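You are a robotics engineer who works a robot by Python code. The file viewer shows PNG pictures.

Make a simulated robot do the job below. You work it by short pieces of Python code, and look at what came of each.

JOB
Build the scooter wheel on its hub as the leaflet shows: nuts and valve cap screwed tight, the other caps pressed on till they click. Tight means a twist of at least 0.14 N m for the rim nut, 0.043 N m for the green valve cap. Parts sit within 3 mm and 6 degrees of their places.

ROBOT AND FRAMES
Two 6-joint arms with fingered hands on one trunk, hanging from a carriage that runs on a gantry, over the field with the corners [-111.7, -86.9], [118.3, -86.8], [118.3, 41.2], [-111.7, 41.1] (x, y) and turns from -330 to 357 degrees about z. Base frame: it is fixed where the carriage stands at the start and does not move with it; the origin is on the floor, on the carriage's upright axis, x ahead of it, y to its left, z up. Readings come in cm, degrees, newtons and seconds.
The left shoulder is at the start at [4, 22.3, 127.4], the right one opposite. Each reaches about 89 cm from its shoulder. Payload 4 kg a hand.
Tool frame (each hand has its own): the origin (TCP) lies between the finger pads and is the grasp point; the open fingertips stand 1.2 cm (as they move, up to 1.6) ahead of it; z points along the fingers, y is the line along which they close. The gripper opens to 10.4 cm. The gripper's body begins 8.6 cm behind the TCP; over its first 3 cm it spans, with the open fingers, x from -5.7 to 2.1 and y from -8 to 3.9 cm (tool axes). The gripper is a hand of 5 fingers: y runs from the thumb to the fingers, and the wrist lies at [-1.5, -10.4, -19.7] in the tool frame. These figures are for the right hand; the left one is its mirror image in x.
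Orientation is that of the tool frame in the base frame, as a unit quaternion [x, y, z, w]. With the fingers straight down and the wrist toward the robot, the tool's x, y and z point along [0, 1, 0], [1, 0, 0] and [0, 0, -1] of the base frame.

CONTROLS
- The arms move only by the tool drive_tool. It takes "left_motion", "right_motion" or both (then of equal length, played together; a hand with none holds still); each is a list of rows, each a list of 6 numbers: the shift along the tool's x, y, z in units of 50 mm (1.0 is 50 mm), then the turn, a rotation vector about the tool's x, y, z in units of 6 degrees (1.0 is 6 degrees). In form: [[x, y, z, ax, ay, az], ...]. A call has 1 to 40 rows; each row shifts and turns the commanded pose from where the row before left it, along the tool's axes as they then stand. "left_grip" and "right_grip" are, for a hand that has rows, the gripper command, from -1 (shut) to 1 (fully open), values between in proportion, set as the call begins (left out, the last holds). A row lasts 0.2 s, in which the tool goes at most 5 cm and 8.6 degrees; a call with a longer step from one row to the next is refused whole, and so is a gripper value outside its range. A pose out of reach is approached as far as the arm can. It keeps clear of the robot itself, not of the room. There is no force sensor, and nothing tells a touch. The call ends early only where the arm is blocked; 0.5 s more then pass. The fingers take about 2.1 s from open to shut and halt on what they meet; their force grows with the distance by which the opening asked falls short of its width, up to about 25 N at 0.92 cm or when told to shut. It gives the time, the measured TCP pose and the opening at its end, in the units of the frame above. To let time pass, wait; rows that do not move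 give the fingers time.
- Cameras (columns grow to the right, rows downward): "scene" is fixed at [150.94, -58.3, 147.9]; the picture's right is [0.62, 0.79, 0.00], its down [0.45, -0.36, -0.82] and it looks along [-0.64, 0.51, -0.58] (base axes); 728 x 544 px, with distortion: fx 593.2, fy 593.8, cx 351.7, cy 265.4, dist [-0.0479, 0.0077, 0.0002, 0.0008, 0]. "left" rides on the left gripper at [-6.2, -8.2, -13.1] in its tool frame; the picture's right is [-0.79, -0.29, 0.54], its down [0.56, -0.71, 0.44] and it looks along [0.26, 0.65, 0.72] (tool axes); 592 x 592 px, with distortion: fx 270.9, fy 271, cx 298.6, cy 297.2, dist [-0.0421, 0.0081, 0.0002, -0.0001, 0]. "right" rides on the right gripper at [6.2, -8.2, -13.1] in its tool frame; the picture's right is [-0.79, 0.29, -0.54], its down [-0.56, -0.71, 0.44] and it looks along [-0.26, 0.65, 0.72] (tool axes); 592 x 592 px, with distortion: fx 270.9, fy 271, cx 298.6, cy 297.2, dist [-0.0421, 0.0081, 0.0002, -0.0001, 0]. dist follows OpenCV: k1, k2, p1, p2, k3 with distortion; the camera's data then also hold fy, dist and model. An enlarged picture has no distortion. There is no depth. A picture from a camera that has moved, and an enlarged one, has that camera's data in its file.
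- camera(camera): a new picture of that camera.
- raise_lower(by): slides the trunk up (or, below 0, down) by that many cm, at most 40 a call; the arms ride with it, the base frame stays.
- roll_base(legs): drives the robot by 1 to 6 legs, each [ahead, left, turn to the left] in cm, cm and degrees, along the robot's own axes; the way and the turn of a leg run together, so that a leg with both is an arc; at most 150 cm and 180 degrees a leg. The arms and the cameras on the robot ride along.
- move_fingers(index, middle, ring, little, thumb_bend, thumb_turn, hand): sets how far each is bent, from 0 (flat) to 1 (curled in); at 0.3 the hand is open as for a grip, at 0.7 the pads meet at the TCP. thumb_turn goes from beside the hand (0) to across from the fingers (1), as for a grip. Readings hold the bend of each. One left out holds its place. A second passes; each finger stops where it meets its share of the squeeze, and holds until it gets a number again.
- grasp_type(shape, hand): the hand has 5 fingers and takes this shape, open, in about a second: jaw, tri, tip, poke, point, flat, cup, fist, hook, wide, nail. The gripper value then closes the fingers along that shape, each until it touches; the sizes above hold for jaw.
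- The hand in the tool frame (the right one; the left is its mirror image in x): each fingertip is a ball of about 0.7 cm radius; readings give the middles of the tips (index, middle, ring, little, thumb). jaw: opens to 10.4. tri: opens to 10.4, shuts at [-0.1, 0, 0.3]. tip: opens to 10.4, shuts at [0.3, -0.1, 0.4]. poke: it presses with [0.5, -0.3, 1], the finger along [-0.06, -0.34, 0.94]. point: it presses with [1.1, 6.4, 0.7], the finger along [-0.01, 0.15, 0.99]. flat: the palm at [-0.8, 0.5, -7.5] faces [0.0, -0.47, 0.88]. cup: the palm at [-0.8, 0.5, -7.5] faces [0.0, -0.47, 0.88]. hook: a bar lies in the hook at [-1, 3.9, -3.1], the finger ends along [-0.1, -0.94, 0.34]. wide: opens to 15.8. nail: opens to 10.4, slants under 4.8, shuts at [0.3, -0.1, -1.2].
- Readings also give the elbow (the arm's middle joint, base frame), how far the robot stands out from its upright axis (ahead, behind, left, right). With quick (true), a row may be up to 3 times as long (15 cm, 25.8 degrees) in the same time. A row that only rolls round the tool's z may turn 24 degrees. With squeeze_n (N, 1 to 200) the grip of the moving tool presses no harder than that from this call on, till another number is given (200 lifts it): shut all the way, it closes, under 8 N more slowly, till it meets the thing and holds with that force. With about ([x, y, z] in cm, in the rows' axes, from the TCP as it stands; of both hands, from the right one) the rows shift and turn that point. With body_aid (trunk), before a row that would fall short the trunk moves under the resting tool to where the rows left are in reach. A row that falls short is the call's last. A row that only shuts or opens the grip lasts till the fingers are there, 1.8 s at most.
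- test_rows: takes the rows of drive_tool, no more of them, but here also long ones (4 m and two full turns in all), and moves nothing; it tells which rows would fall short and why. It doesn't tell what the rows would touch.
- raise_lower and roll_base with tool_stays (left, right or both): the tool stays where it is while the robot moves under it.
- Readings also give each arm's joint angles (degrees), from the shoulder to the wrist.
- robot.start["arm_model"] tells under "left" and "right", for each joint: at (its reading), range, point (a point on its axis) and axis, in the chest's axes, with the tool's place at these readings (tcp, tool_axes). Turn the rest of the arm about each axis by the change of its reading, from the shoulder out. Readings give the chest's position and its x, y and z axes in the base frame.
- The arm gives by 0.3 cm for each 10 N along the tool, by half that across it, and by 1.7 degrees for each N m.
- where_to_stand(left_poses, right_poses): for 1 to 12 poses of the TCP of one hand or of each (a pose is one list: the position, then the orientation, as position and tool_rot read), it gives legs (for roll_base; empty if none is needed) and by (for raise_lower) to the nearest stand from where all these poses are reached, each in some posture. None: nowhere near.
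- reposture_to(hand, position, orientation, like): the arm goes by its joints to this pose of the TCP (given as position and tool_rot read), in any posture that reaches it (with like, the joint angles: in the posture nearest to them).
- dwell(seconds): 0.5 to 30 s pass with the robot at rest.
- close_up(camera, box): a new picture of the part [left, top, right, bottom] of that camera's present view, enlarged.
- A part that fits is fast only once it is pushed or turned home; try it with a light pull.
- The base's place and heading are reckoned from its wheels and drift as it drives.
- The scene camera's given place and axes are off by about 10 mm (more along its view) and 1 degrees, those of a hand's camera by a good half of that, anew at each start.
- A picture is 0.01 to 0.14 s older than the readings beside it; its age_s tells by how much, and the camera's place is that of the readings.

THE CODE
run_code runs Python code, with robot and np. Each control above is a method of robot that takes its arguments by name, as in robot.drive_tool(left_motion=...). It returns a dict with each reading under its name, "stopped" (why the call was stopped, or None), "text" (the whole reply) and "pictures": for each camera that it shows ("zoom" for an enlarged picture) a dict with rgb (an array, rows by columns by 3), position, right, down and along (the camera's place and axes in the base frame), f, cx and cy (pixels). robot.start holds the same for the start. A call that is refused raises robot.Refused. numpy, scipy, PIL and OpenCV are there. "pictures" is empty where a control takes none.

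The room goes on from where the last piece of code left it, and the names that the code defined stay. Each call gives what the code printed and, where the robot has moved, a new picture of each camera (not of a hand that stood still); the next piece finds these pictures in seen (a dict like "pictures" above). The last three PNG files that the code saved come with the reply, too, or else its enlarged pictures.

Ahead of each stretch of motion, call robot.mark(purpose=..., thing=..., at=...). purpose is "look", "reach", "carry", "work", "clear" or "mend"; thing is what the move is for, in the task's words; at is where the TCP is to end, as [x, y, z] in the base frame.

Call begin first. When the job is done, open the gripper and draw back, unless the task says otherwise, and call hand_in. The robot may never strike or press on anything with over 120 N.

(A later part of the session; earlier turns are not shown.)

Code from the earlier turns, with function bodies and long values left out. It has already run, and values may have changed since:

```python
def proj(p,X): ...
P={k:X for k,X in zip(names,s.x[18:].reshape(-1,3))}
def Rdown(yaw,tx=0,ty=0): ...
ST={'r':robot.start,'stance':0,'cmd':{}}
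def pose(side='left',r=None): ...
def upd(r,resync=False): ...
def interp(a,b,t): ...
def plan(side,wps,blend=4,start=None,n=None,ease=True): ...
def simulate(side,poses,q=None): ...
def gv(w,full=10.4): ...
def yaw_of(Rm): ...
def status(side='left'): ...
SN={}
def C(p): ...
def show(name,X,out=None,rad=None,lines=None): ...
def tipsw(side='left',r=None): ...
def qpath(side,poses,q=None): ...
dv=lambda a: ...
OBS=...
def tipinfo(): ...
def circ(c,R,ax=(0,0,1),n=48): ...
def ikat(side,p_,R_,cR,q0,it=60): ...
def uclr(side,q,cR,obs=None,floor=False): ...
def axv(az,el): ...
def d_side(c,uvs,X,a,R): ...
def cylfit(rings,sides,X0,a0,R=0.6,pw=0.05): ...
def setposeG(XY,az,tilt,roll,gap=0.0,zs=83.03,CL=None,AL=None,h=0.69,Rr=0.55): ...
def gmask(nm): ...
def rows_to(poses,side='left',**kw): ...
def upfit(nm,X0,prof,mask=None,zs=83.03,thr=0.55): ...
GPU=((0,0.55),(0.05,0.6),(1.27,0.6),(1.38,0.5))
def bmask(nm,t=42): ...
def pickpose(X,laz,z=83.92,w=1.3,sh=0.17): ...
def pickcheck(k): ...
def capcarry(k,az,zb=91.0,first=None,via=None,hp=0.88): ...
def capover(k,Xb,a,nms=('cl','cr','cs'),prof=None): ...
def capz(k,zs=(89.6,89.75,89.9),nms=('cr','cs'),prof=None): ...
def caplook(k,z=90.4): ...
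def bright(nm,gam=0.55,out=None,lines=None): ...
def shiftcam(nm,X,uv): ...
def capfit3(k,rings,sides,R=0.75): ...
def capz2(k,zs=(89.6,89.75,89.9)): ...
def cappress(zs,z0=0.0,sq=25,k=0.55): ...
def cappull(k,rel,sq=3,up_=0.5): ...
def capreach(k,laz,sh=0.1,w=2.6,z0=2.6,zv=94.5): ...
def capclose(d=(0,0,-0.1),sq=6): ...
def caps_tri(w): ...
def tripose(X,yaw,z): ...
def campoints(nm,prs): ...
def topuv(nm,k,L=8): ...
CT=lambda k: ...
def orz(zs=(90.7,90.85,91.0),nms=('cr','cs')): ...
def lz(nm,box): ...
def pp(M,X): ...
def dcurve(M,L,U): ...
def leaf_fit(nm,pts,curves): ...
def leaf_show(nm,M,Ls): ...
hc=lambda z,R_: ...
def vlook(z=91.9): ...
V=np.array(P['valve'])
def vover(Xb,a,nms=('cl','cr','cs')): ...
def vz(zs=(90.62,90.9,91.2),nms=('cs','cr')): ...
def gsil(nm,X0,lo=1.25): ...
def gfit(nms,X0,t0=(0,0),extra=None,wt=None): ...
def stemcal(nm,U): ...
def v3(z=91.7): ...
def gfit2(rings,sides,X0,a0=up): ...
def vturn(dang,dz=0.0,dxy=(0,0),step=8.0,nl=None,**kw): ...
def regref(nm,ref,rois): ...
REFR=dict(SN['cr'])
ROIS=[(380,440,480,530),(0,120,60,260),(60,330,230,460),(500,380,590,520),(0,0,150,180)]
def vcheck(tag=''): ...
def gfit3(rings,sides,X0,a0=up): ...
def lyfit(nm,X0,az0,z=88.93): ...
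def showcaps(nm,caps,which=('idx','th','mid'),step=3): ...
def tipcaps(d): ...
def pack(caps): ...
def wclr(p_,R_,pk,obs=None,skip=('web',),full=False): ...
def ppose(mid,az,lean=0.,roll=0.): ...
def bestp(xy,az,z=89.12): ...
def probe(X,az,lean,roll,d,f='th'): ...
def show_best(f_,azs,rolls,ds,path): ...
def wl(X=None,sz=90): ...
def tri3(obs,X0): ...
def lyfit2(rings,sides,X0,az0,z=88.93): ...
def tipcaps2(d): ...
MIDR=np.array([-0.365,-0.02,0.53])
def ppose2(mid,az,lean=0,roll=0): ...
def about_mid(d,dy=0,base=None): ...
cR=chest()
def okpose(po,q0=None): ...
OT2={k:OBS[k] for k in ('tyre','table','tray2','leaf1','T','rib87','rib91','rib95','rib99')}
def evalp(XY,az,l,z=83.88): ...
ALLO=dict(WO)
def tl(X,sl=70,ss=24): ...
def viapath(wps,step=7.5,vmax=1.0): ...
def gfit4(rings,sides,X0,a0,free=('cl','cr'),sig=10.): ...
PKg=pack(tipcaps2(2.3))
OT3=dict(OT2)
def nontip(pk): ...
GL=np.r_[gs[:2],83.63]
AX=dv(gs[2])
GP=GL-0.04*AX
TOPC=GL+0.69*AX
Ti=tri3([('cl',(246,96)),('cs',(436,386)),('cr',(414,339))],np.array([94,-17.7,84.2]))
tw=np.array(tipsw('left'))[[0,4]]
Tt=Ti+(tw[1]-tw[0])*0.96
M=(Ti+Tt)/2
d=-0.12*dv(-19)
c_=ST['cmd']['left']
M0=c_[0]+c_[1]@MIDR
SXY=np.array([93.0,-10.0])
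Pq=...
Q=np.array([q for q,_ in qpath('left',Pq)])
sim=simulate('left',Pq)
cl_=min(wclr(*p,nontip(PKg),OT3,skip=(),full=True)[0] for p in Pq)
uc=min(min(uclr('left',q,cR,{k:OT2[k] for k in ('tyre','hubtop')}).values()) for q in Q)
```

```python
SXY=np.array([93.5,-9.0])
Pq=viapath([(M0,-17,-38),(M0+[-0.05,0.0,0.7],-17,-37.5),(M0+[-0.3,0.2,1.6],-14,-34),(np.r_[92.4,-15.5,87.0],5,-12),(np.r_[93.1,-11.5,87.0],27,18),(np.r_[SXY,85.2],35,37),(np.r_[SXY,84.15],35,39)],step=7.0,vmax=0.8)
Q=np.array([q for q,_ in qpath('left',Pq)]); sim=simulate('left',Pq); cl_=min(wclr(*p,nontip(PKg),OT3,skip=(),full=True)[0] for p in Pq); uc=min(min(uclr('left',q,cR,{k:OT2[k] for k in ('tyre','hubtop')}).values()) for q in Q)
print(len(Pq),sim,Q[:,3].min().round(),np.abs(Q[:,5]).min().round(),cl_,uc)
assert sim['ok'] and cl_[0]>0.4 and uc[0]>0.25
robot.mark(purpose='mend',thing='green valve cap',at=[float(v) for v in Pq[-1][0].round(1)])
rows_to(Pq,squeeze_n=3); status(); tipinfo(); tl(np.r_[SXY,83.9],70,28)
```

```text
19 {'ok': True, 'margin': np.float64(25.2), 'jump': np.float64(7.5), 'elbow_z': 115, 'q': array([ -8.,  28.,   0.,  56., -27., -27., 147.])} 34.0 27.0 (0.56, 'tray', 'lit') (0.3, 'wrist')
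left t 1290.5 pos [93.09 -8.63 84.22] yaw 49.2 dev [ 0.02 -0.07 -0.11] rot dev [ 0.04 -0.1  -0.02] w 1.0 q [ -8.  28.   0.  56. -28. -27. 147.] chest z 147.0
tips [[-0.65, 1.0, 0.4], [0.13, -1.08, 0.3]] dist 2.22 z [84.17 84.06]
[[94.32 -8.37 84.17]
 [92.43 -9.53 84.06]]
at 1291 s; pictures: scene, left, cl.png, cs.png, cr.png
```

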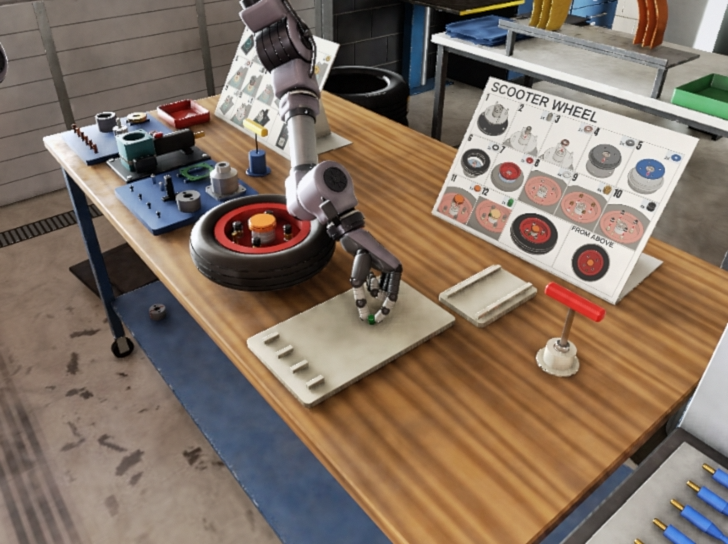

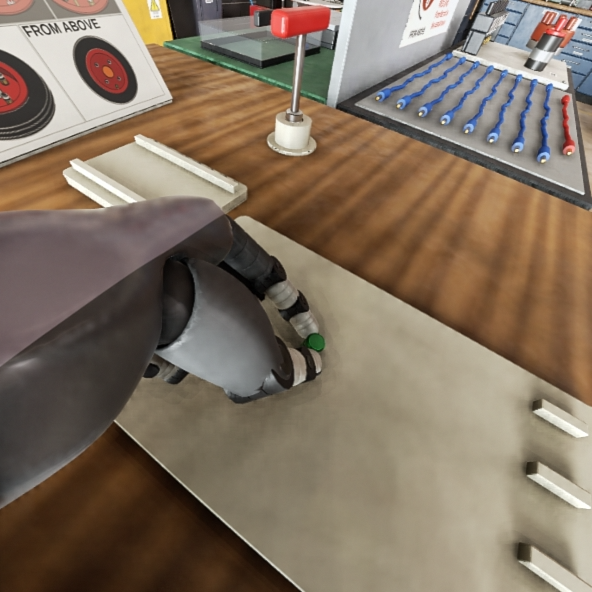

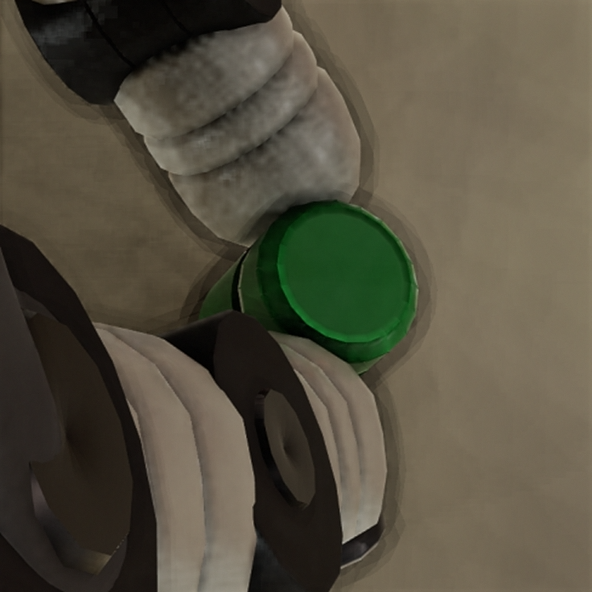

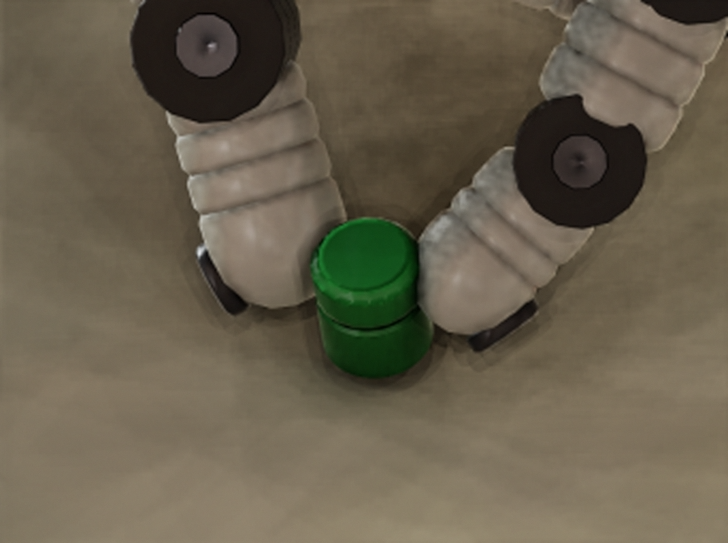

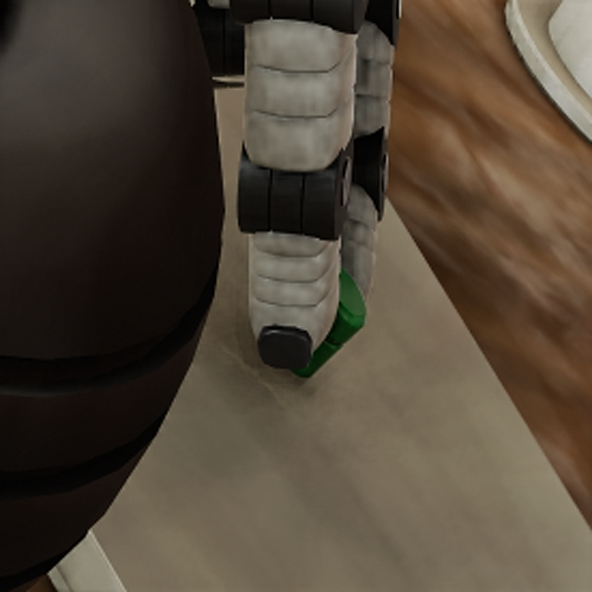

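```python
c_=ST['cmd']['left']; rows_to([(c_[0]+[0,0,-0.08],c_[1]),(c_[0]+[0,0,-0.15],c_[1])])
r=robot.drive_tool(left_motion=[[0]*6],left_grip=gv(2.3)); upd(r); status(); tipinfo(); tl(np.r_[SXY,83.8],80,28)
xy=upfit('cs',np.r_[SXY,83.7],GPU,mask=gmask('cs'))
```

```text
left t 1292.6 pos [93.04 -8.72 84.19] yaw 49.2 dev [-0.03 -0.16  0.01] rot dev [ 0.04 -0.1  -0.02] w 2.4 q [ -8.  28.   0.  56. -28. -27. 147.] chest z 147.0
tips [[-0.78, 1.69, 0.39], [0.05, -1.95, 0.3]] dist 3.73 z [84.13 84.2 ]
[[ 94.8   -7.99  84.13]
 [ 91.86 -10.3   84.2 ]]
cs [93.48 -9.04] res 1.0
at 1293 s; pictures: scene, left, cl.png, cr.png, cs.png
```

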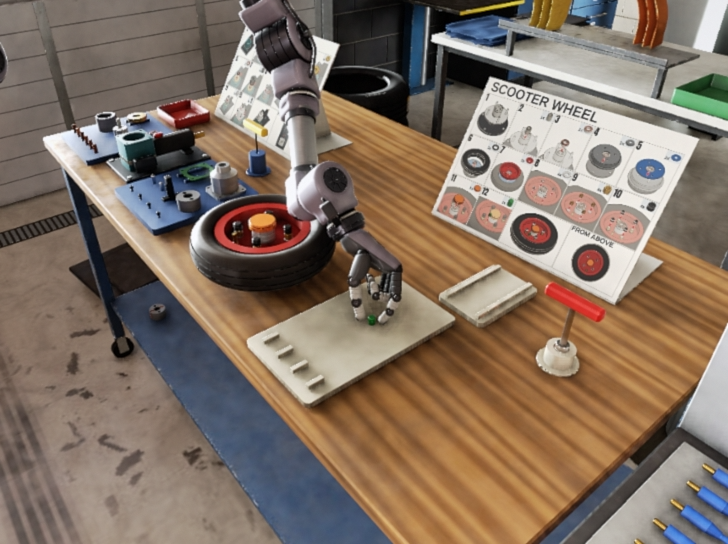

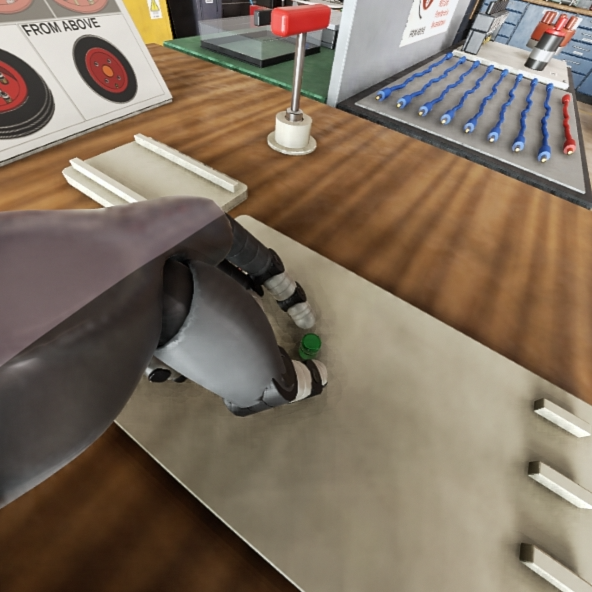

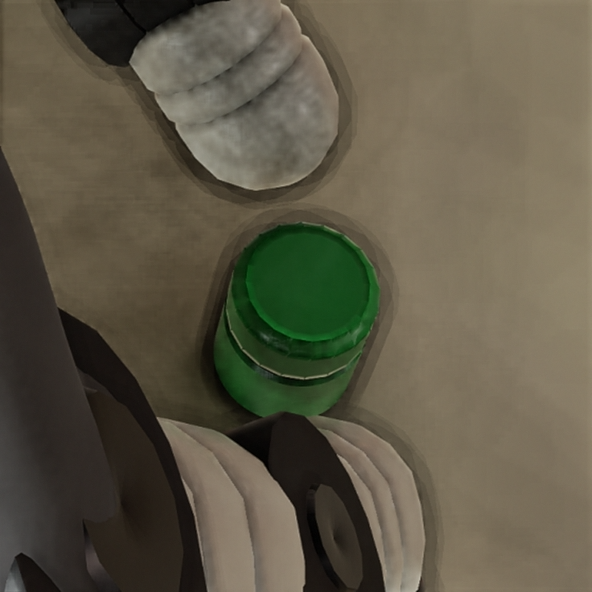

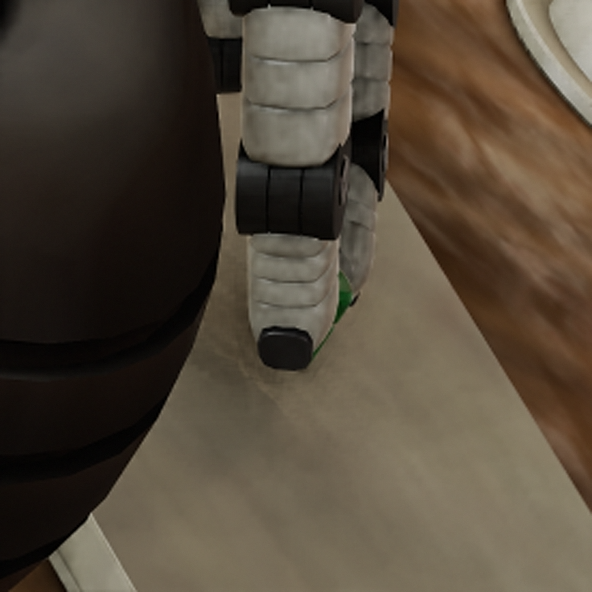

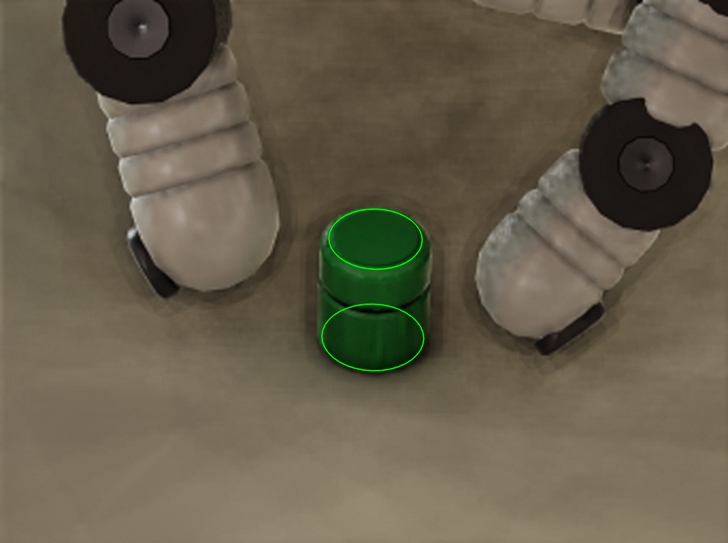

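```python
P['green']=np.r_[xy,84.41]; OBS['green']=('c',xy.copy(),0.62,83,84.42)
def tricaps(d):
    c_=[x for x in tipcaps2(d) if x[0]!='mid']; return c_+[('mid',np.array(x[1])+[1.6,0.0,0],x[2]) for x in c_ if x[0]=='idx']
CT3=np.array([0.1,0.0,0.5])
def tpose3(X,yaw,ct=None): R_=Rdown(yaw); return np.array(X,float)-R_@(CT3 if ct is None else ct),R_
q=np.array([-12,-4,0,98,-43,-95,105.])
for yaw in range(75,-171,-15):
    po=tpose3(np.r_[V[:2],91.55],yaw); q,ok,m=ikat('left',*po,cR,q,30)
    print(yaw,q.round().astype(int).tolist(),ok,wclr(*po,pack(tricaps(2.1)),skip=('valve','web'),full=True)[:2],wclr(*po,pack(tricaps(3.0)),skip=('valve','web'),full=True)[:2])
for yaw in (30,45,60): print(yaw,okpose(tpose3(np.r_[xy,83.9],yaw)))
```

```text
75 [-6, -2, 0, 94, -33, -109, 120] True [(0.15, 'rlip', 'th'), (0.61, 'orange', 'mid')] [(0.07, 'rlip', 'th'), (0.3, 'orange', 'mid')]
60 [-10, -3, 0, 98, -38, -99, 107] True [(0.18, 'rlip', 'th'), (0.64, 'orange', 'mid')] [(0.07, 'rlip', 'th'), (0.38, 'orange', 'mid')]
45 [-15, -4, 0, 101, -41, -90, 95] True [(0.25, 'rlip', 'th'), (0.86, 'orange', 'mid')] [(0.1, 'rlip', 'th'), (0.68, 'orange', 'mid')]
30 [-19, -3, 0, 105, -40, -80, 84] True [(0.36, 'rlip', 'th'), (1.08, 'valveh', 'th')] [(0.19, 'rlip', 'th'), (1.02, 'nutd', 'mid')]
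15 [-24, -1, 0, 108, -36, -70, 73] True [(0.35, 'rlip', 'idx'), (1.11, 'valveh', 'th')] [(0.34, 'rlip', 'idx'), (0.91, 'nutd', 'mid')]
0 [-27, 2, 0, 111, -30, -62, 61] True [(0.2, 'rlip', 'idx'), (1.11, 'valveh', 'idx')] [(0.14, 'rlip', 'idx'), (1.01, 'nutd', 'mid')]
-15 [-30, 7, 0, 113, -21, -55, 48] True [(0.11, 'rlip', 'idx'), (1.04, 'valveh', 'idx')] [(0.06, 'rlip', 'idx'), (0.91, 'tyre', 'idx')]
-30 [-33, 13, 0, 115, -9, -49, 34] True [(0.08, 'rlip', 'idx'), (0.96, 'tyre', 'idx')] [(0.06, 'rlip', 'idx'), (0.75, 'tyre', 'idx')]
-45 [-35, 20, 0, 116, 5, -45, 19] True [(0.07, 'rlip', 'idx'), (0.92, 'tyre', 'idx')] [(0.06, 'rlip', 'idx'), (0.66, 'tyre', 'idx')]
-60 [-35, 27, 0, 117, 21, -42, 3] True [(0.07, 'rlip', 'idx'), (0.93, 'tyre', 'idx')] [(0.06, 'rlip', 'idx'), (0.63, 'tyre', 'idx')]
-75 [-35, 34, 0, 116, 38, -42, -16] True [(0.09, 'rlip', 'idx'), (0.92, 'orange', 'th')] [(0.06, 'rlip', 'idx'), (0.6, 'orange', 'th')]
-90 [-32, 40, 0, 115, 54, -45, -35] True [(0.14, 'rlip', 'idx'), (0.82, 'orange', 'th')] [(0.06, 'rlip', 'idx'), (0.47, 'orange', 'th')]
-105 [-28, 43, 0, 112, 67, -52, -53] True [(0.09, 'rlip', 'mid'), (0.86, 'orange', 'th')] [(0.06, 'rlip', 'mid'), (0.54, 'orange', 'th')]
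-120 [-23, 42, 0, 108, 74, -64, -69] True [(0.08, 'rlip', 'mid'), (0.96, 'tyre', 'mid')] [(0.06, 'rlip', 'mid'), (0.68, 'tyre', 'mid')]
-135 [-17, 40, 0, 105, 75, -77, -82] True [(0.08, 'rlip', 'mid'), (0.96, 'tyre', 'mid')] [(0.06, 'rlip', 'mid'), (0.72, 'tyre', 'mid')]
-150 [-11, 36, 0, 101, 72, -90, -94] True [(0.09, 'rlip', 'mid'), (1.0, 'valveh', 'mid')] [(0.06, 'rlip', 'mid'), (0.83, 'tyre', 'mid')]
-165 [-6, 32, 0, 98, 67, -103, -106] True [(0.14, 'rlip', 'mid'), (1.05, 'valveh', 'mid')] [(0.09, 'rlip', 'mid'), (1.0, 'tyre', 'mid')]
30 [  5.79  26.27   0.    53.52 -12.69 -52.72  85.88]
45 [ 11.67  24.51   0.    47.09 -15.02 -60.45  97.1 ]
60 [ 19.27  23.24   0.    37.08 -15.84 -66.   107.82]
at 1293 s; pictures: none, as the robot has not moved
```

```python
c_=ST['cmd']['left']; M0=c_[0]+c_[1]@MIDR
Pq=viapath([(M0,35,39),(M0+[-0.1,0.15,1.5],35,34),(np.r_[xy,87.0],34,8),(np.r_[xy,87.0],34,0)],step=7.5,vmax=0.9)
Pq[-1]=tpose3(np.r_[xy,87.0],50); print(len(Pq),simulate('left',Pq),[wclr(*p,pack(tipcaps2(3.7)),{'g':OBS['green']},full=True)[0] for p in Pq[:4]])
robot.mark(purpose='reach',thing='green valve cap',at=[float(v) for v in tpose3(np.r_[xy,83.9],50)[0].round(1)])
rows_to(Pq); r=robot.grasp_type(shape='tri',hand='left'); upd(r); status(); print(r['left_fingertips'])
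c_=ST['cmd']['left']; Pq=plan('left',[tpose3(np.r_[xy,85.6],50)+(0.3,2)]); print(len(Pq))
rows_to(Pq+[Pq[-1]]*max(0,9-len(Pq)),left_grip=gv(2.0),squeeze_n=20); status(); print(ST['r']['left_fingertips']); tl(np.r_[xy,84.8],90,36)
```

```text
8 {'ok': True, 'margin': np.float64(27.4), 'jump': np.float64(8.7), 'elbow_z': 117, 'q': array([ 10.,  26.,   0.,  55., -12., -70.,  99.])} [(0.41, 'g', 'th'), (0.66, 'g', 'th'), (1.17, 'g', 'th'), (1.61, 'g', 'th')]
left t 1295.7 pos [93.54 -9.3  87.39] yaw 50.0 dev [-0.02 -0.19 -0.11] rot dev [-0.14  0.29  0.01] w 9.86 q [ 10.  26.   0.  55. -12. -70.  98.] chest z 147.0
[[-1.11, 5.78, 0.24], [1.01, 5.31, 0.42], [2.59, -0.82, -5.52], [4.15, -1.01, -6.14], [-0.01, -5.78, 0.24]]
6
left t 1298.0 pos [93.58 -9.28 86.13] yaw 50.0 dev [ 0.02 -0.17  0.03] rot dev [-0.14  0.29  0.01] w 2.05 q [ 12.  25.   0.  51. -13. -67.  99.] chest z 147.0
[[-0.69, 1.61, 0.35], [1.07, 1.63, 0.26], [2.57, -0.72, -5.59], [4.15, -1.01, -6.14], [0.03, -1.72, 0.15]]
[[ 95.14  -8.49  85.77]
 [ 92.45 -10.58  85.99]]
at 1298 s; pictures: scene, left, cl.png, cs.png, cr.png
```

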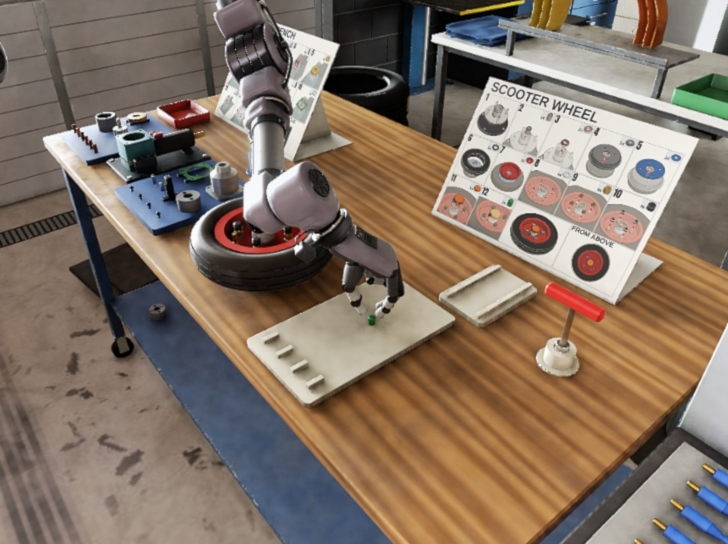

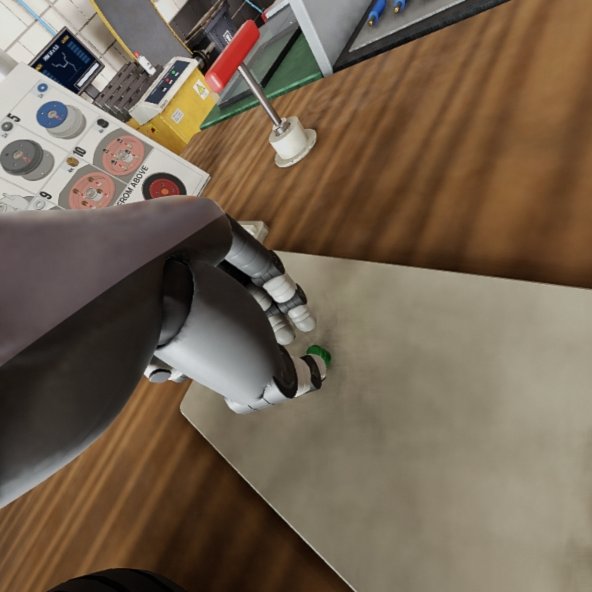

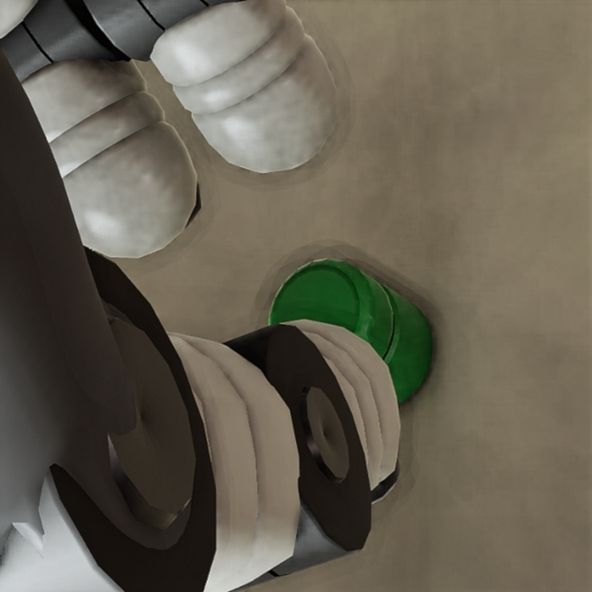

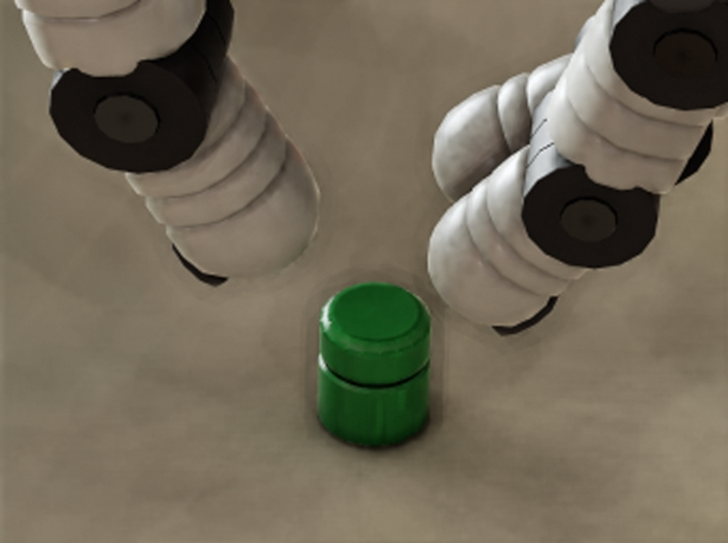

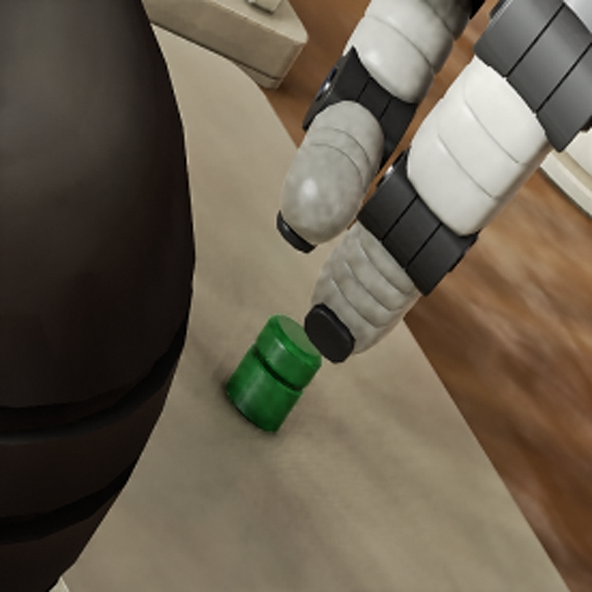

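```python
TOPG=np.r_[xy,84.41]; print(proj(C(SN['cs']),TOPG))
campoints('cl',[(TOPG,(318,303))]); campoints('cr',[(TOPG,(297,340))])
Ti=tri3([('cl',(263,98)),('cs',(495,262))],np.array([95,-8.4,85.6])); Tm=tri3([('cl',(125,186)),('cs',(497,155)),('cr',(321,200))],np.array([93.8,-7.2,85.6])); Tt=tri3([('cs',(245,205)),('cr',(352,312))],np.array([92.5,-10.4,85.6]))
c_=ST['cmd']['left']
for T_ in (Ti,Tm,Tt): print((c_[1].T@(T_-c_[0])).round(2))
print('cap top in tool',(c_[1].T@(TOPG-c_[0])).round(2))
```

```text
[[375.05 313.24]]
cl shift [-3.7 -4. ] [[0.0, 0.0]]
cr shift [ 7.6 10.1] [[0.0, 0.0]]
[94.93 -8.6  85.9 ] [ 4.5  2.1  3.4 -4.3]
[93.68 -7.54 85.97] [ 2.3  1.1  1.1 -0.4 -0.  -2.6]
[ 92.69 -10.26  85.89] [ -3.1   8.8  -0.9 -12.4]
[-0.73  1.27  0.2 ]
[0.92 1.28 0.13]
[-0.08 -1.44  0.21]
cap top in tool [ 0.1  -0.    1.69]
at 1298 s; pictures: none, as the robot has not moved
```

```python
c_=ST['cmd']['left']; d=-0.08*c_[1][:,1]
rows_to(plan('left',[(c_[0]+d+[0,0,-1.78],c_[1],0.5)])); c_=ST['cmd']['left']
rows_to([c_]*4,left_grip=gv(0.5),squeeze_n=3.5); status(); print(ST['r']['left_fingertips']); tl(np.r_[xy,84.0],80,30)
```

```text
left t 1300.9 pos [93.51 -9.34 84.35] yaw 50.0 dev [ 0.   -0.17  0.03] rot dev [-0.14  0.29  0.01] w 0.68 q [ 14.  24.   0.  44. -15. -63. 100.] chest z 147.0
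[[-0.66, 0.99, 0.34], [1.01, 1.14, 0.42], [2.56, -0.66, -5.97], [4.25, -0.97, -6.6], [-0.09, -0.94, 0.32]]
[[ 94.65  -9.01  84.  ]
 [ 92.97 -10.12  84.03]]
at 1301 s; pictures: scene, left, cl.png, cs.png, cr.png
```

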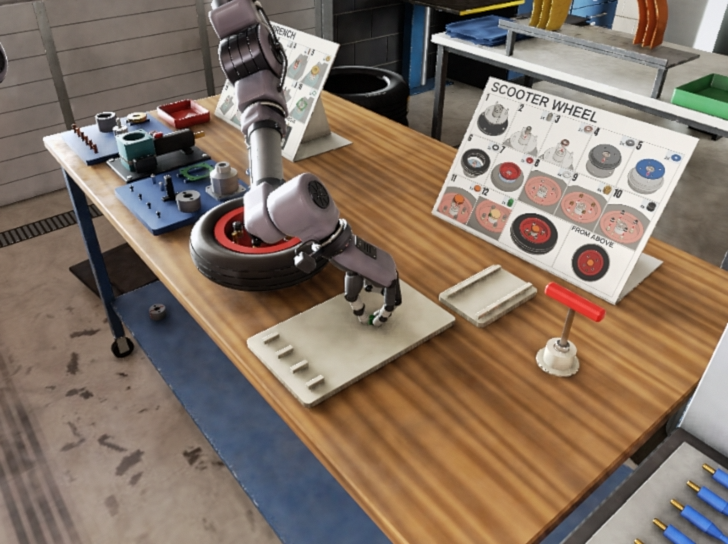

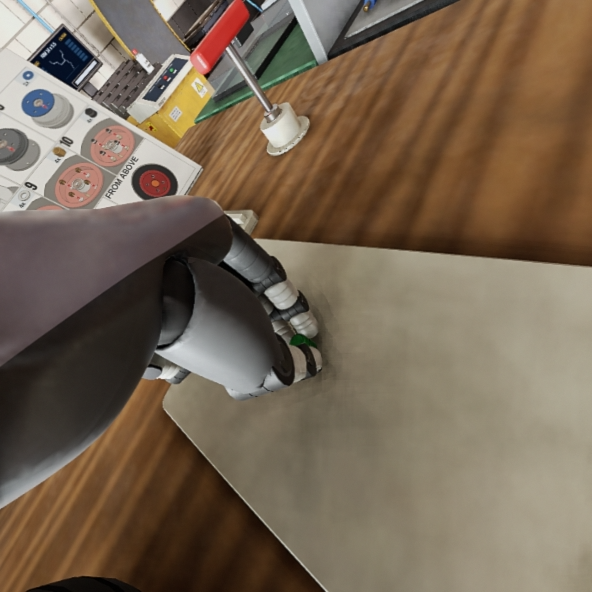

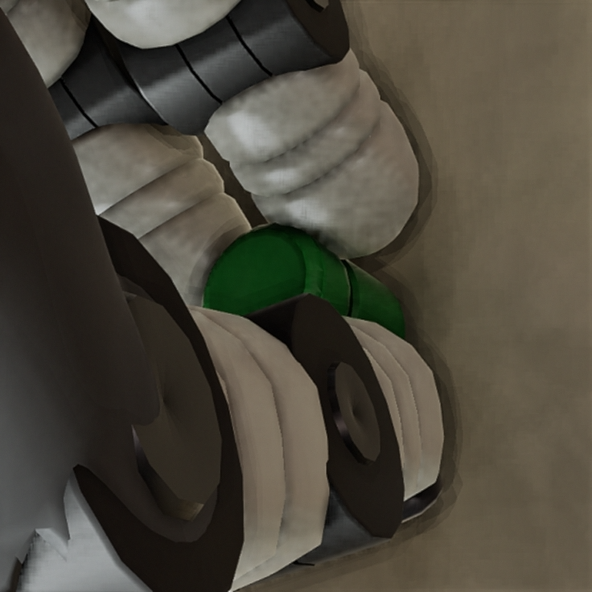

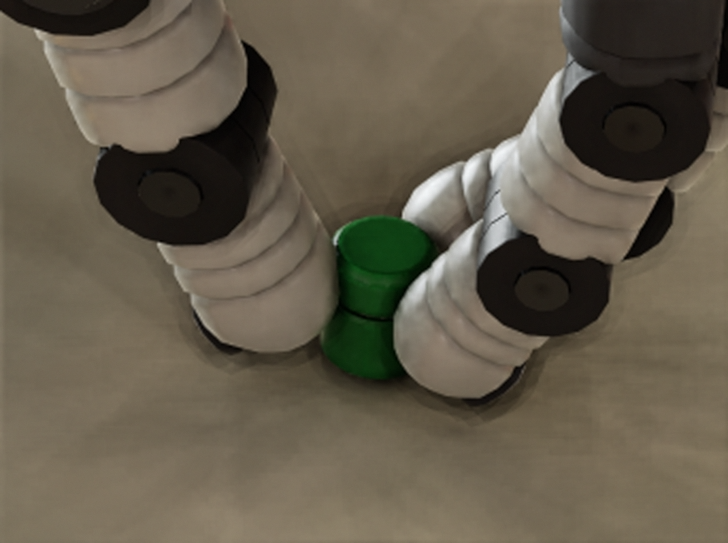

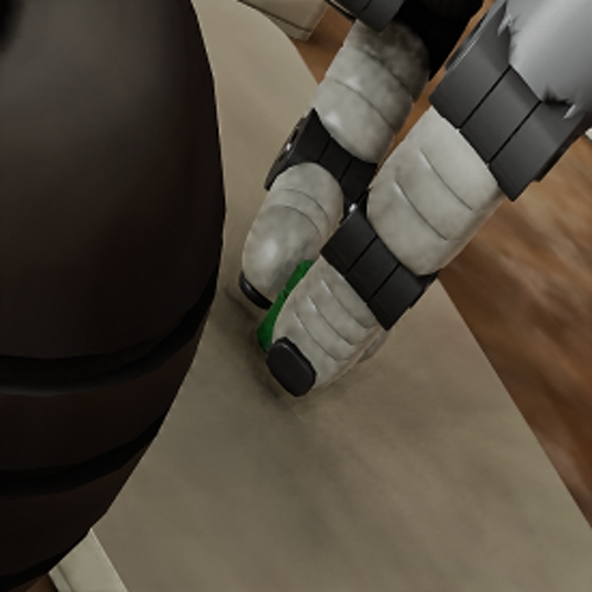

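```python
CB3=np.array([0.17,0.1,1.3]); c_=ST['cmd']['left']; hv=tpose3(np.r_[V[:2],91.85],55,CB3)
W_=[(c_[0]+[0,0,2.5],c_[1],1.2),(np.r_[c_[0][:2]*0.75+hv[0][:2]*0.25,94.8],interp(c_,hv,0.4)[1],2.6,8.4),(hv[0]+[0,0,2.2],hv[1],2.6,8.4),(hv[0],hv[1],0.7)]
Pq=plan('left',W_,blend=2.5); sim=simulate('left',Pq); cl_=min(wclr(*p,pack(tricaps(2.1)),ALLO,skip=('table','web'),full=True)[0] for p in Pq); print(len(Pq),sim,cl_); assert sim['ok'] and cl_[0]>0.4
robot.mark(purpose='carry',thing='green valve cap',at=[float(v) for v in hv[0].round(1)])
rows_to(Pq); status(); print(ST['r']['left_fingertips']); v3(91.9); regref('cr',REFR,ROIS)
```

```text
18 {'ok': True, 'margin': np.float64(13.6), 'jump': np.float64(8.7), 'elbow_z': 113, 'q': array([-12.,  -4.,   0., 101., -40., -98., 102.])} (0.67, 'valve', 'th')
left t 1305.0 pos [ 68.02 -19.34  93.06] yaw 54.8 dev [ 0.15 -0.27 -0.09] rot dev [-0.11  0.03 -0.17] w 0.65 q [-11.  -4.   0. 100. -40. -98. 102.] chest z 147.0
[[-0.66, 0.99, 0.34], [0.97, 1.14, 0.31], [2.64, -0.59, -6.24], [4.2, -0.91, -6.69], [-0.1, -1.0, 0.35]]
cr reg [(0.99, 1, 15), (0.99, 1, 16), (0.98, 2, 15), (0.98, 1, 16), (0.99, 0, 15)]
at 1305 s; pictures: scene, left, cl.png, cr.png, cs.png
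```

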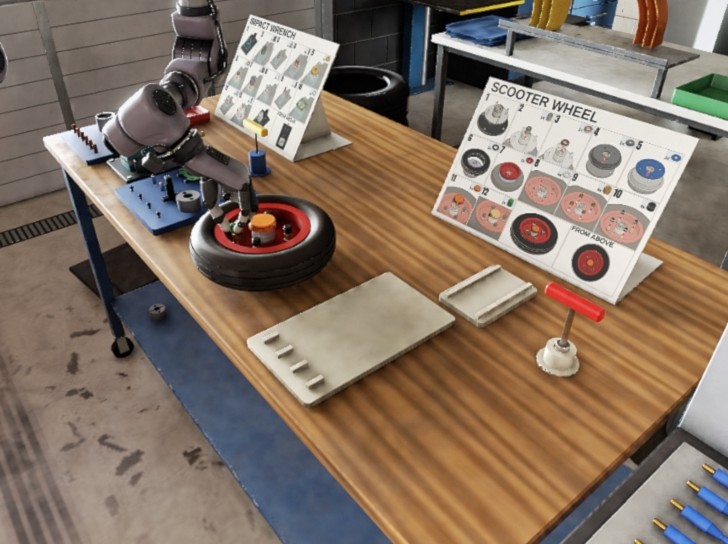

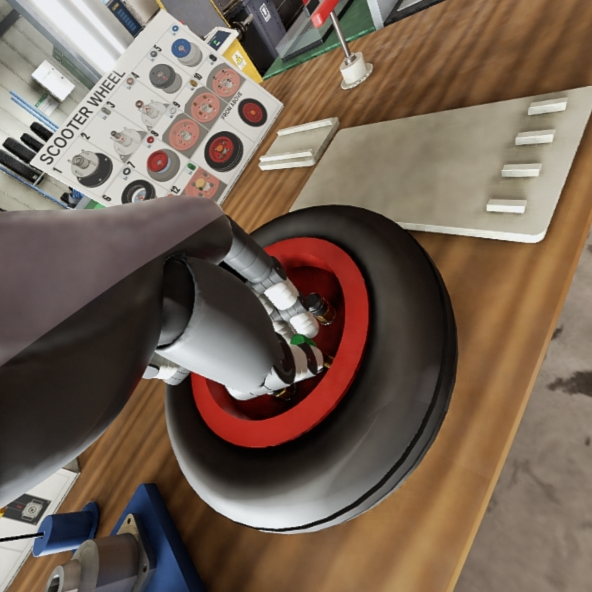

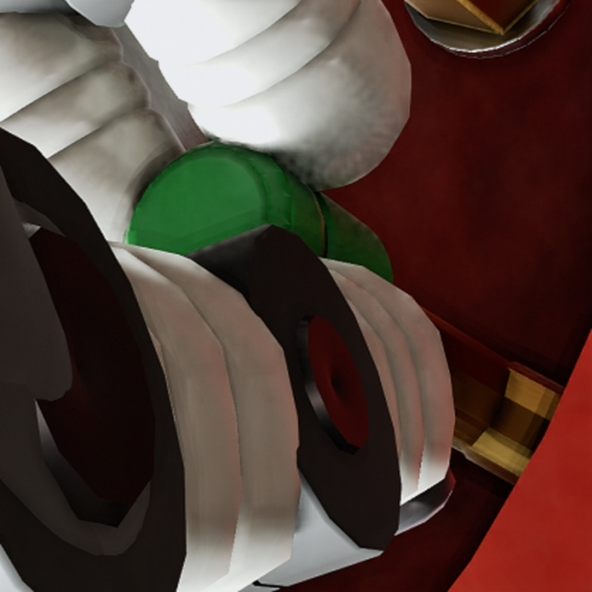

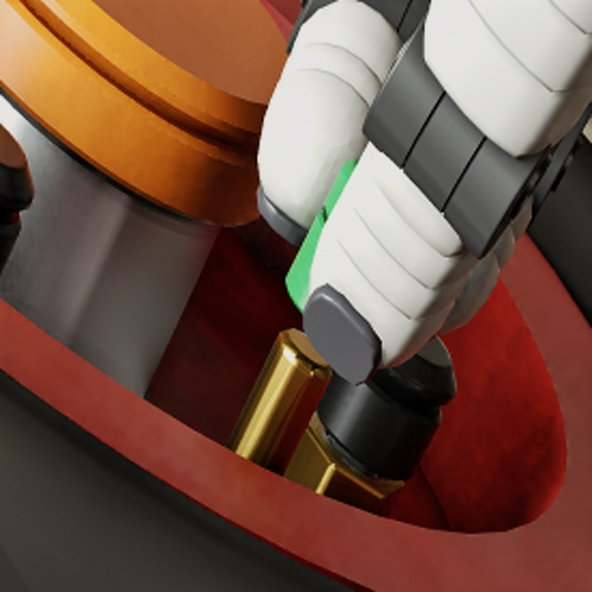

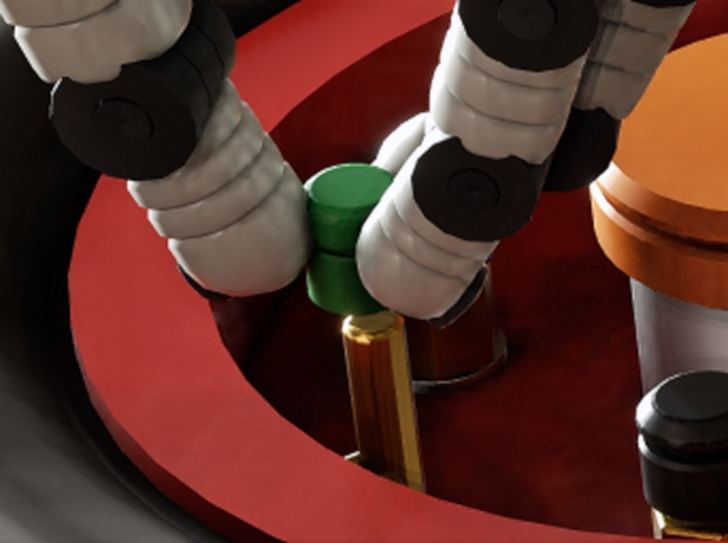

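```python
campoints('cs',[(V,(374,322))]); print(proj(C(SN['cr']),V))
rings=[('cs',GPU[3],[(312,190),(325,172),(360,164),(390,176),(375,200),(340,207)]),('cs',(0.03,0.59),[(308,292),(325,308),(360,314),(385,308)]),
       ('cr',(0.03,0.59),[(286,284),(298,310)]),('cl',GPU[3],[(135,232),(160,183),(205,153),(245,162),(263,195)]),('cl',(0.03,0.59),[(385,252),(393,280)])]
sides=[('cs',[(307,272),(307,215)]),('cr',[(347,165),(322,212),(288,276)]),('cl',[(270,160),(335,200),(370,230)])]
Xb,a=gfit4(rings,sides,np.r_[V[:2],91.9],np.array([0.01,0.01,1.0]),free=('cl',),sig=15); print('offset',(Xb-V).round(2),'tilt',np.degrees(a[:2]).round(1)); vover(Xb,a)
c_=ST['cmd']['left']; print('mouth in cmd tool',(c_[1].T@(Xb-c_[0])).round(2),'axis',(c_[1].T@a).round(3))
```

```text
cs shift [0.1 4.8] [[0.0, 0.0]]
[[301.12 345.66]]
mouth [ 67.87 -19.02  91.96] axis [0.01 0.03 1.  ] elev 87.9 az 70.8 shifts [ 2. 11.] res 2.6
offset [ 0.08 -0.13  0.5 ] tilt [0.7 2. ]
mouth in cmd tool [0.03 0.03 1.19] axis [ 0.01  0.04 -1.  ]
at 1305 s; pictures: clo.png, cro.png, cso.png
```

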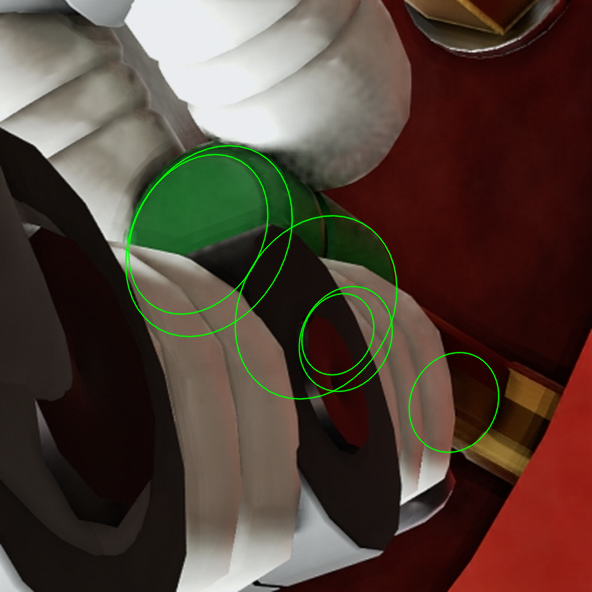

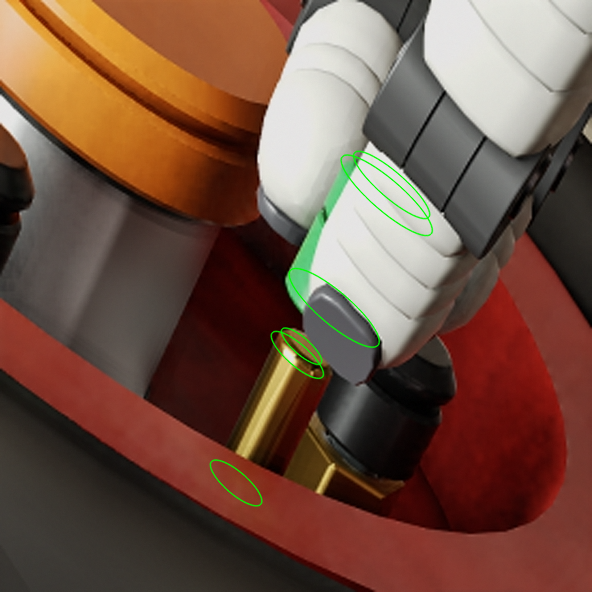

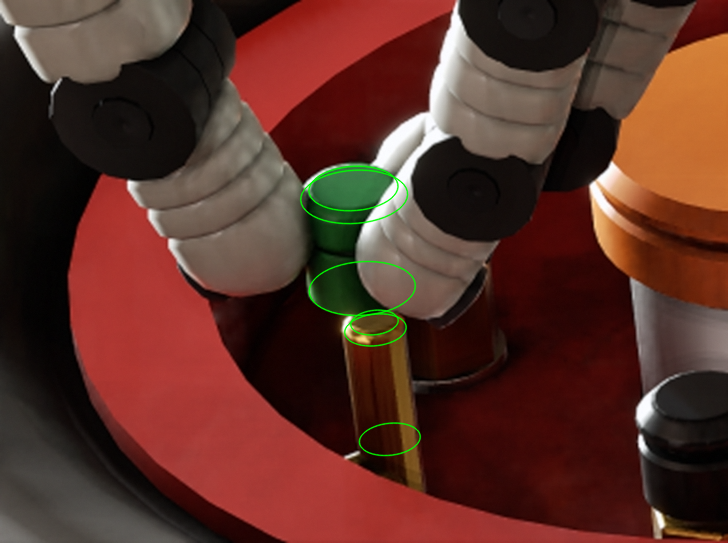

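```python
REFR['cx']+=5; REFR['cy']+=3
CA=np.array([0.24,0.2,1.25])   # the cap's mouth in the tool frame
def cmdm(): c_=ST['cmd']['left']; return c_[0]+c_[1]@CA,yaw_of(c_[1])
def vmove(M1,y1,step=8.0,n=None,**kw):
    M0,y0=cmdm(); n=n or max(2,int(np.ceil(abs(y1-y0)/step))+(1 if abs(y1-y0)>30 else 0)); w=np.ones(n)
    if abs(y1-y0)>30: w[0]=w[-1]=0.5
    ps=[tpose3(M0+(np.array(M1)-M0)*t,y0+(y1-y0)*t,CA) for t in np.cumsum(w)/w.sum()]; s=simulate('left',ps); assert s['ok'],s
    rows_to(ps,**kw); vstat()
def vstat():
    p_,R_=pose('left'); M,y=cmdm(); T=np.array(ST['r']['left_fingertips'])[[0,1,4]]
    print('t',ST['r']['clock'],'yaw %.0f'%y,'cmd',(M-V).round(2),'read',(p_+R_@CA-V).round(2),'w',ST['r']['left_grip_width'],'tips',T.tolist())
vstat(); vmove(V+[-0.03,0.07,0.08],41,n=4); v3(91.9); regref('cr',REFR,ROIS)
```

```text
t 1305.0 yaw 55 cmd [0.   0.12 0.44] read [ 0.15 -0.15  0.35] w 0.65 tips [[-0.66, 0.99, 0.34], [0.97, 1.14, 0.31], [-0.1, -1.0, 0.35]]
t 1306.1 yaw 41 cmd [-0.03  0.07  0.08] read [ 0.02 -0.05  0.17] w 0.65 tips [[-0.66, 0.99, 0.34], [0.97, 1.14, 0.31], [-0.1, -1.0, 0.35]]
cr reg [(0.99, 3, 17), (0.99, 3, 18), (0.98, 3, 17), (0.98, 2, 17), (0.99, 2, 17)]
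at 1306 s; pictures: scene, left, cl.png, cr.png, cs.png
```

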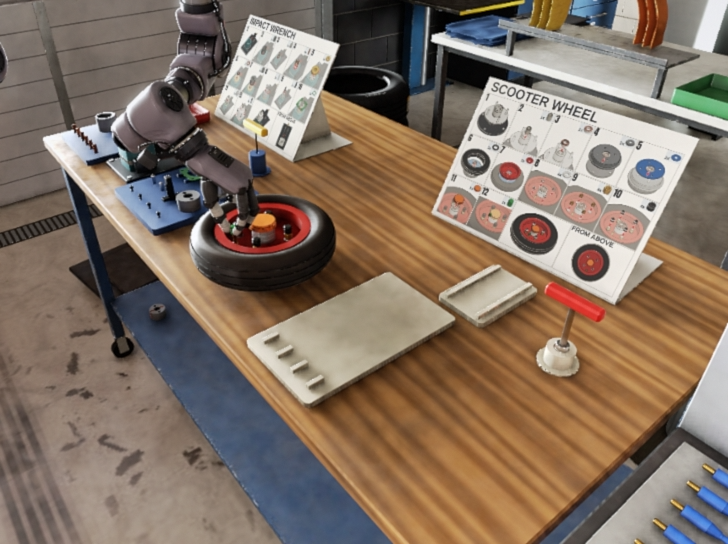

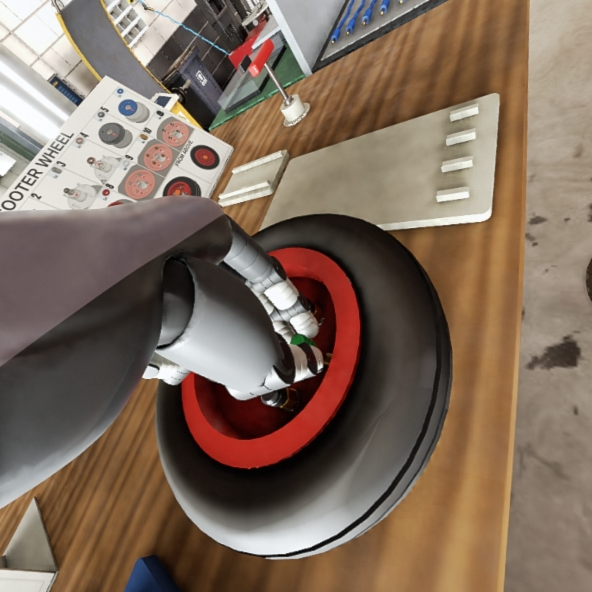

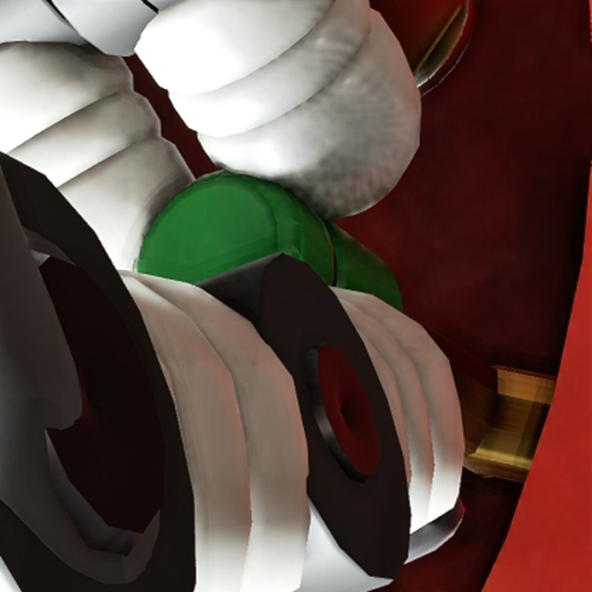

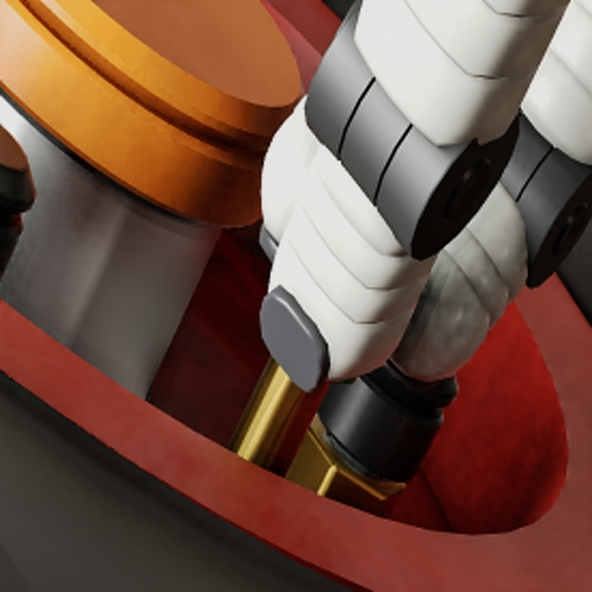

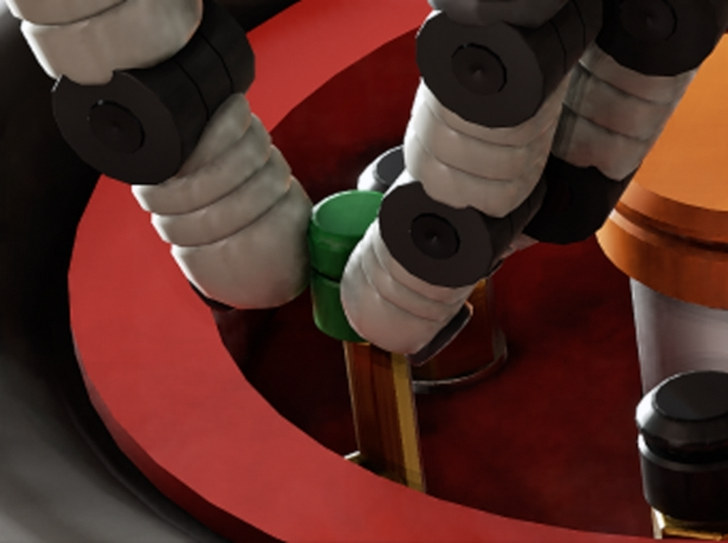

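```python
robot.mark(purpose='work',thing='green valve cap',at=[67.8,-19.1,92.4])
vmove(V+[-0.01,0.14,0.02],35,n=2); vmove(V+[-0.01,0.14,-0.26],20,n=4); v3(91.9); regref('cr',REFR,ROIS); GT=0
```

```text
t 1306.8 yaw 35 cmd [-0.01  0.14  0.02] read [ 0.1  -0.1   0.18] w 0.65 tips [[-0.66, 0.99, 0.34], [0.97, 1.14, 0.31], [0.02, -1.1, 0.31]]
t 1308.1 yaw 20 cmd [-0.01  0.14 -0.26] read [-0.05 -0.02 -0.19] w 0.64 tips [[-0.55, 0.92, 0.43], [0.97, 1.14, 0.31], [-0.05, -0.68, 0.16]]
cr reg [(0.99, -2, 30), (0.94, 0, 31), (0.99, -2, 30), (0.99, -1, 30), (0.99, 0, 32)]
at 1308 s; pictures: scene, left, cl.png, cr.png, cs.png
```

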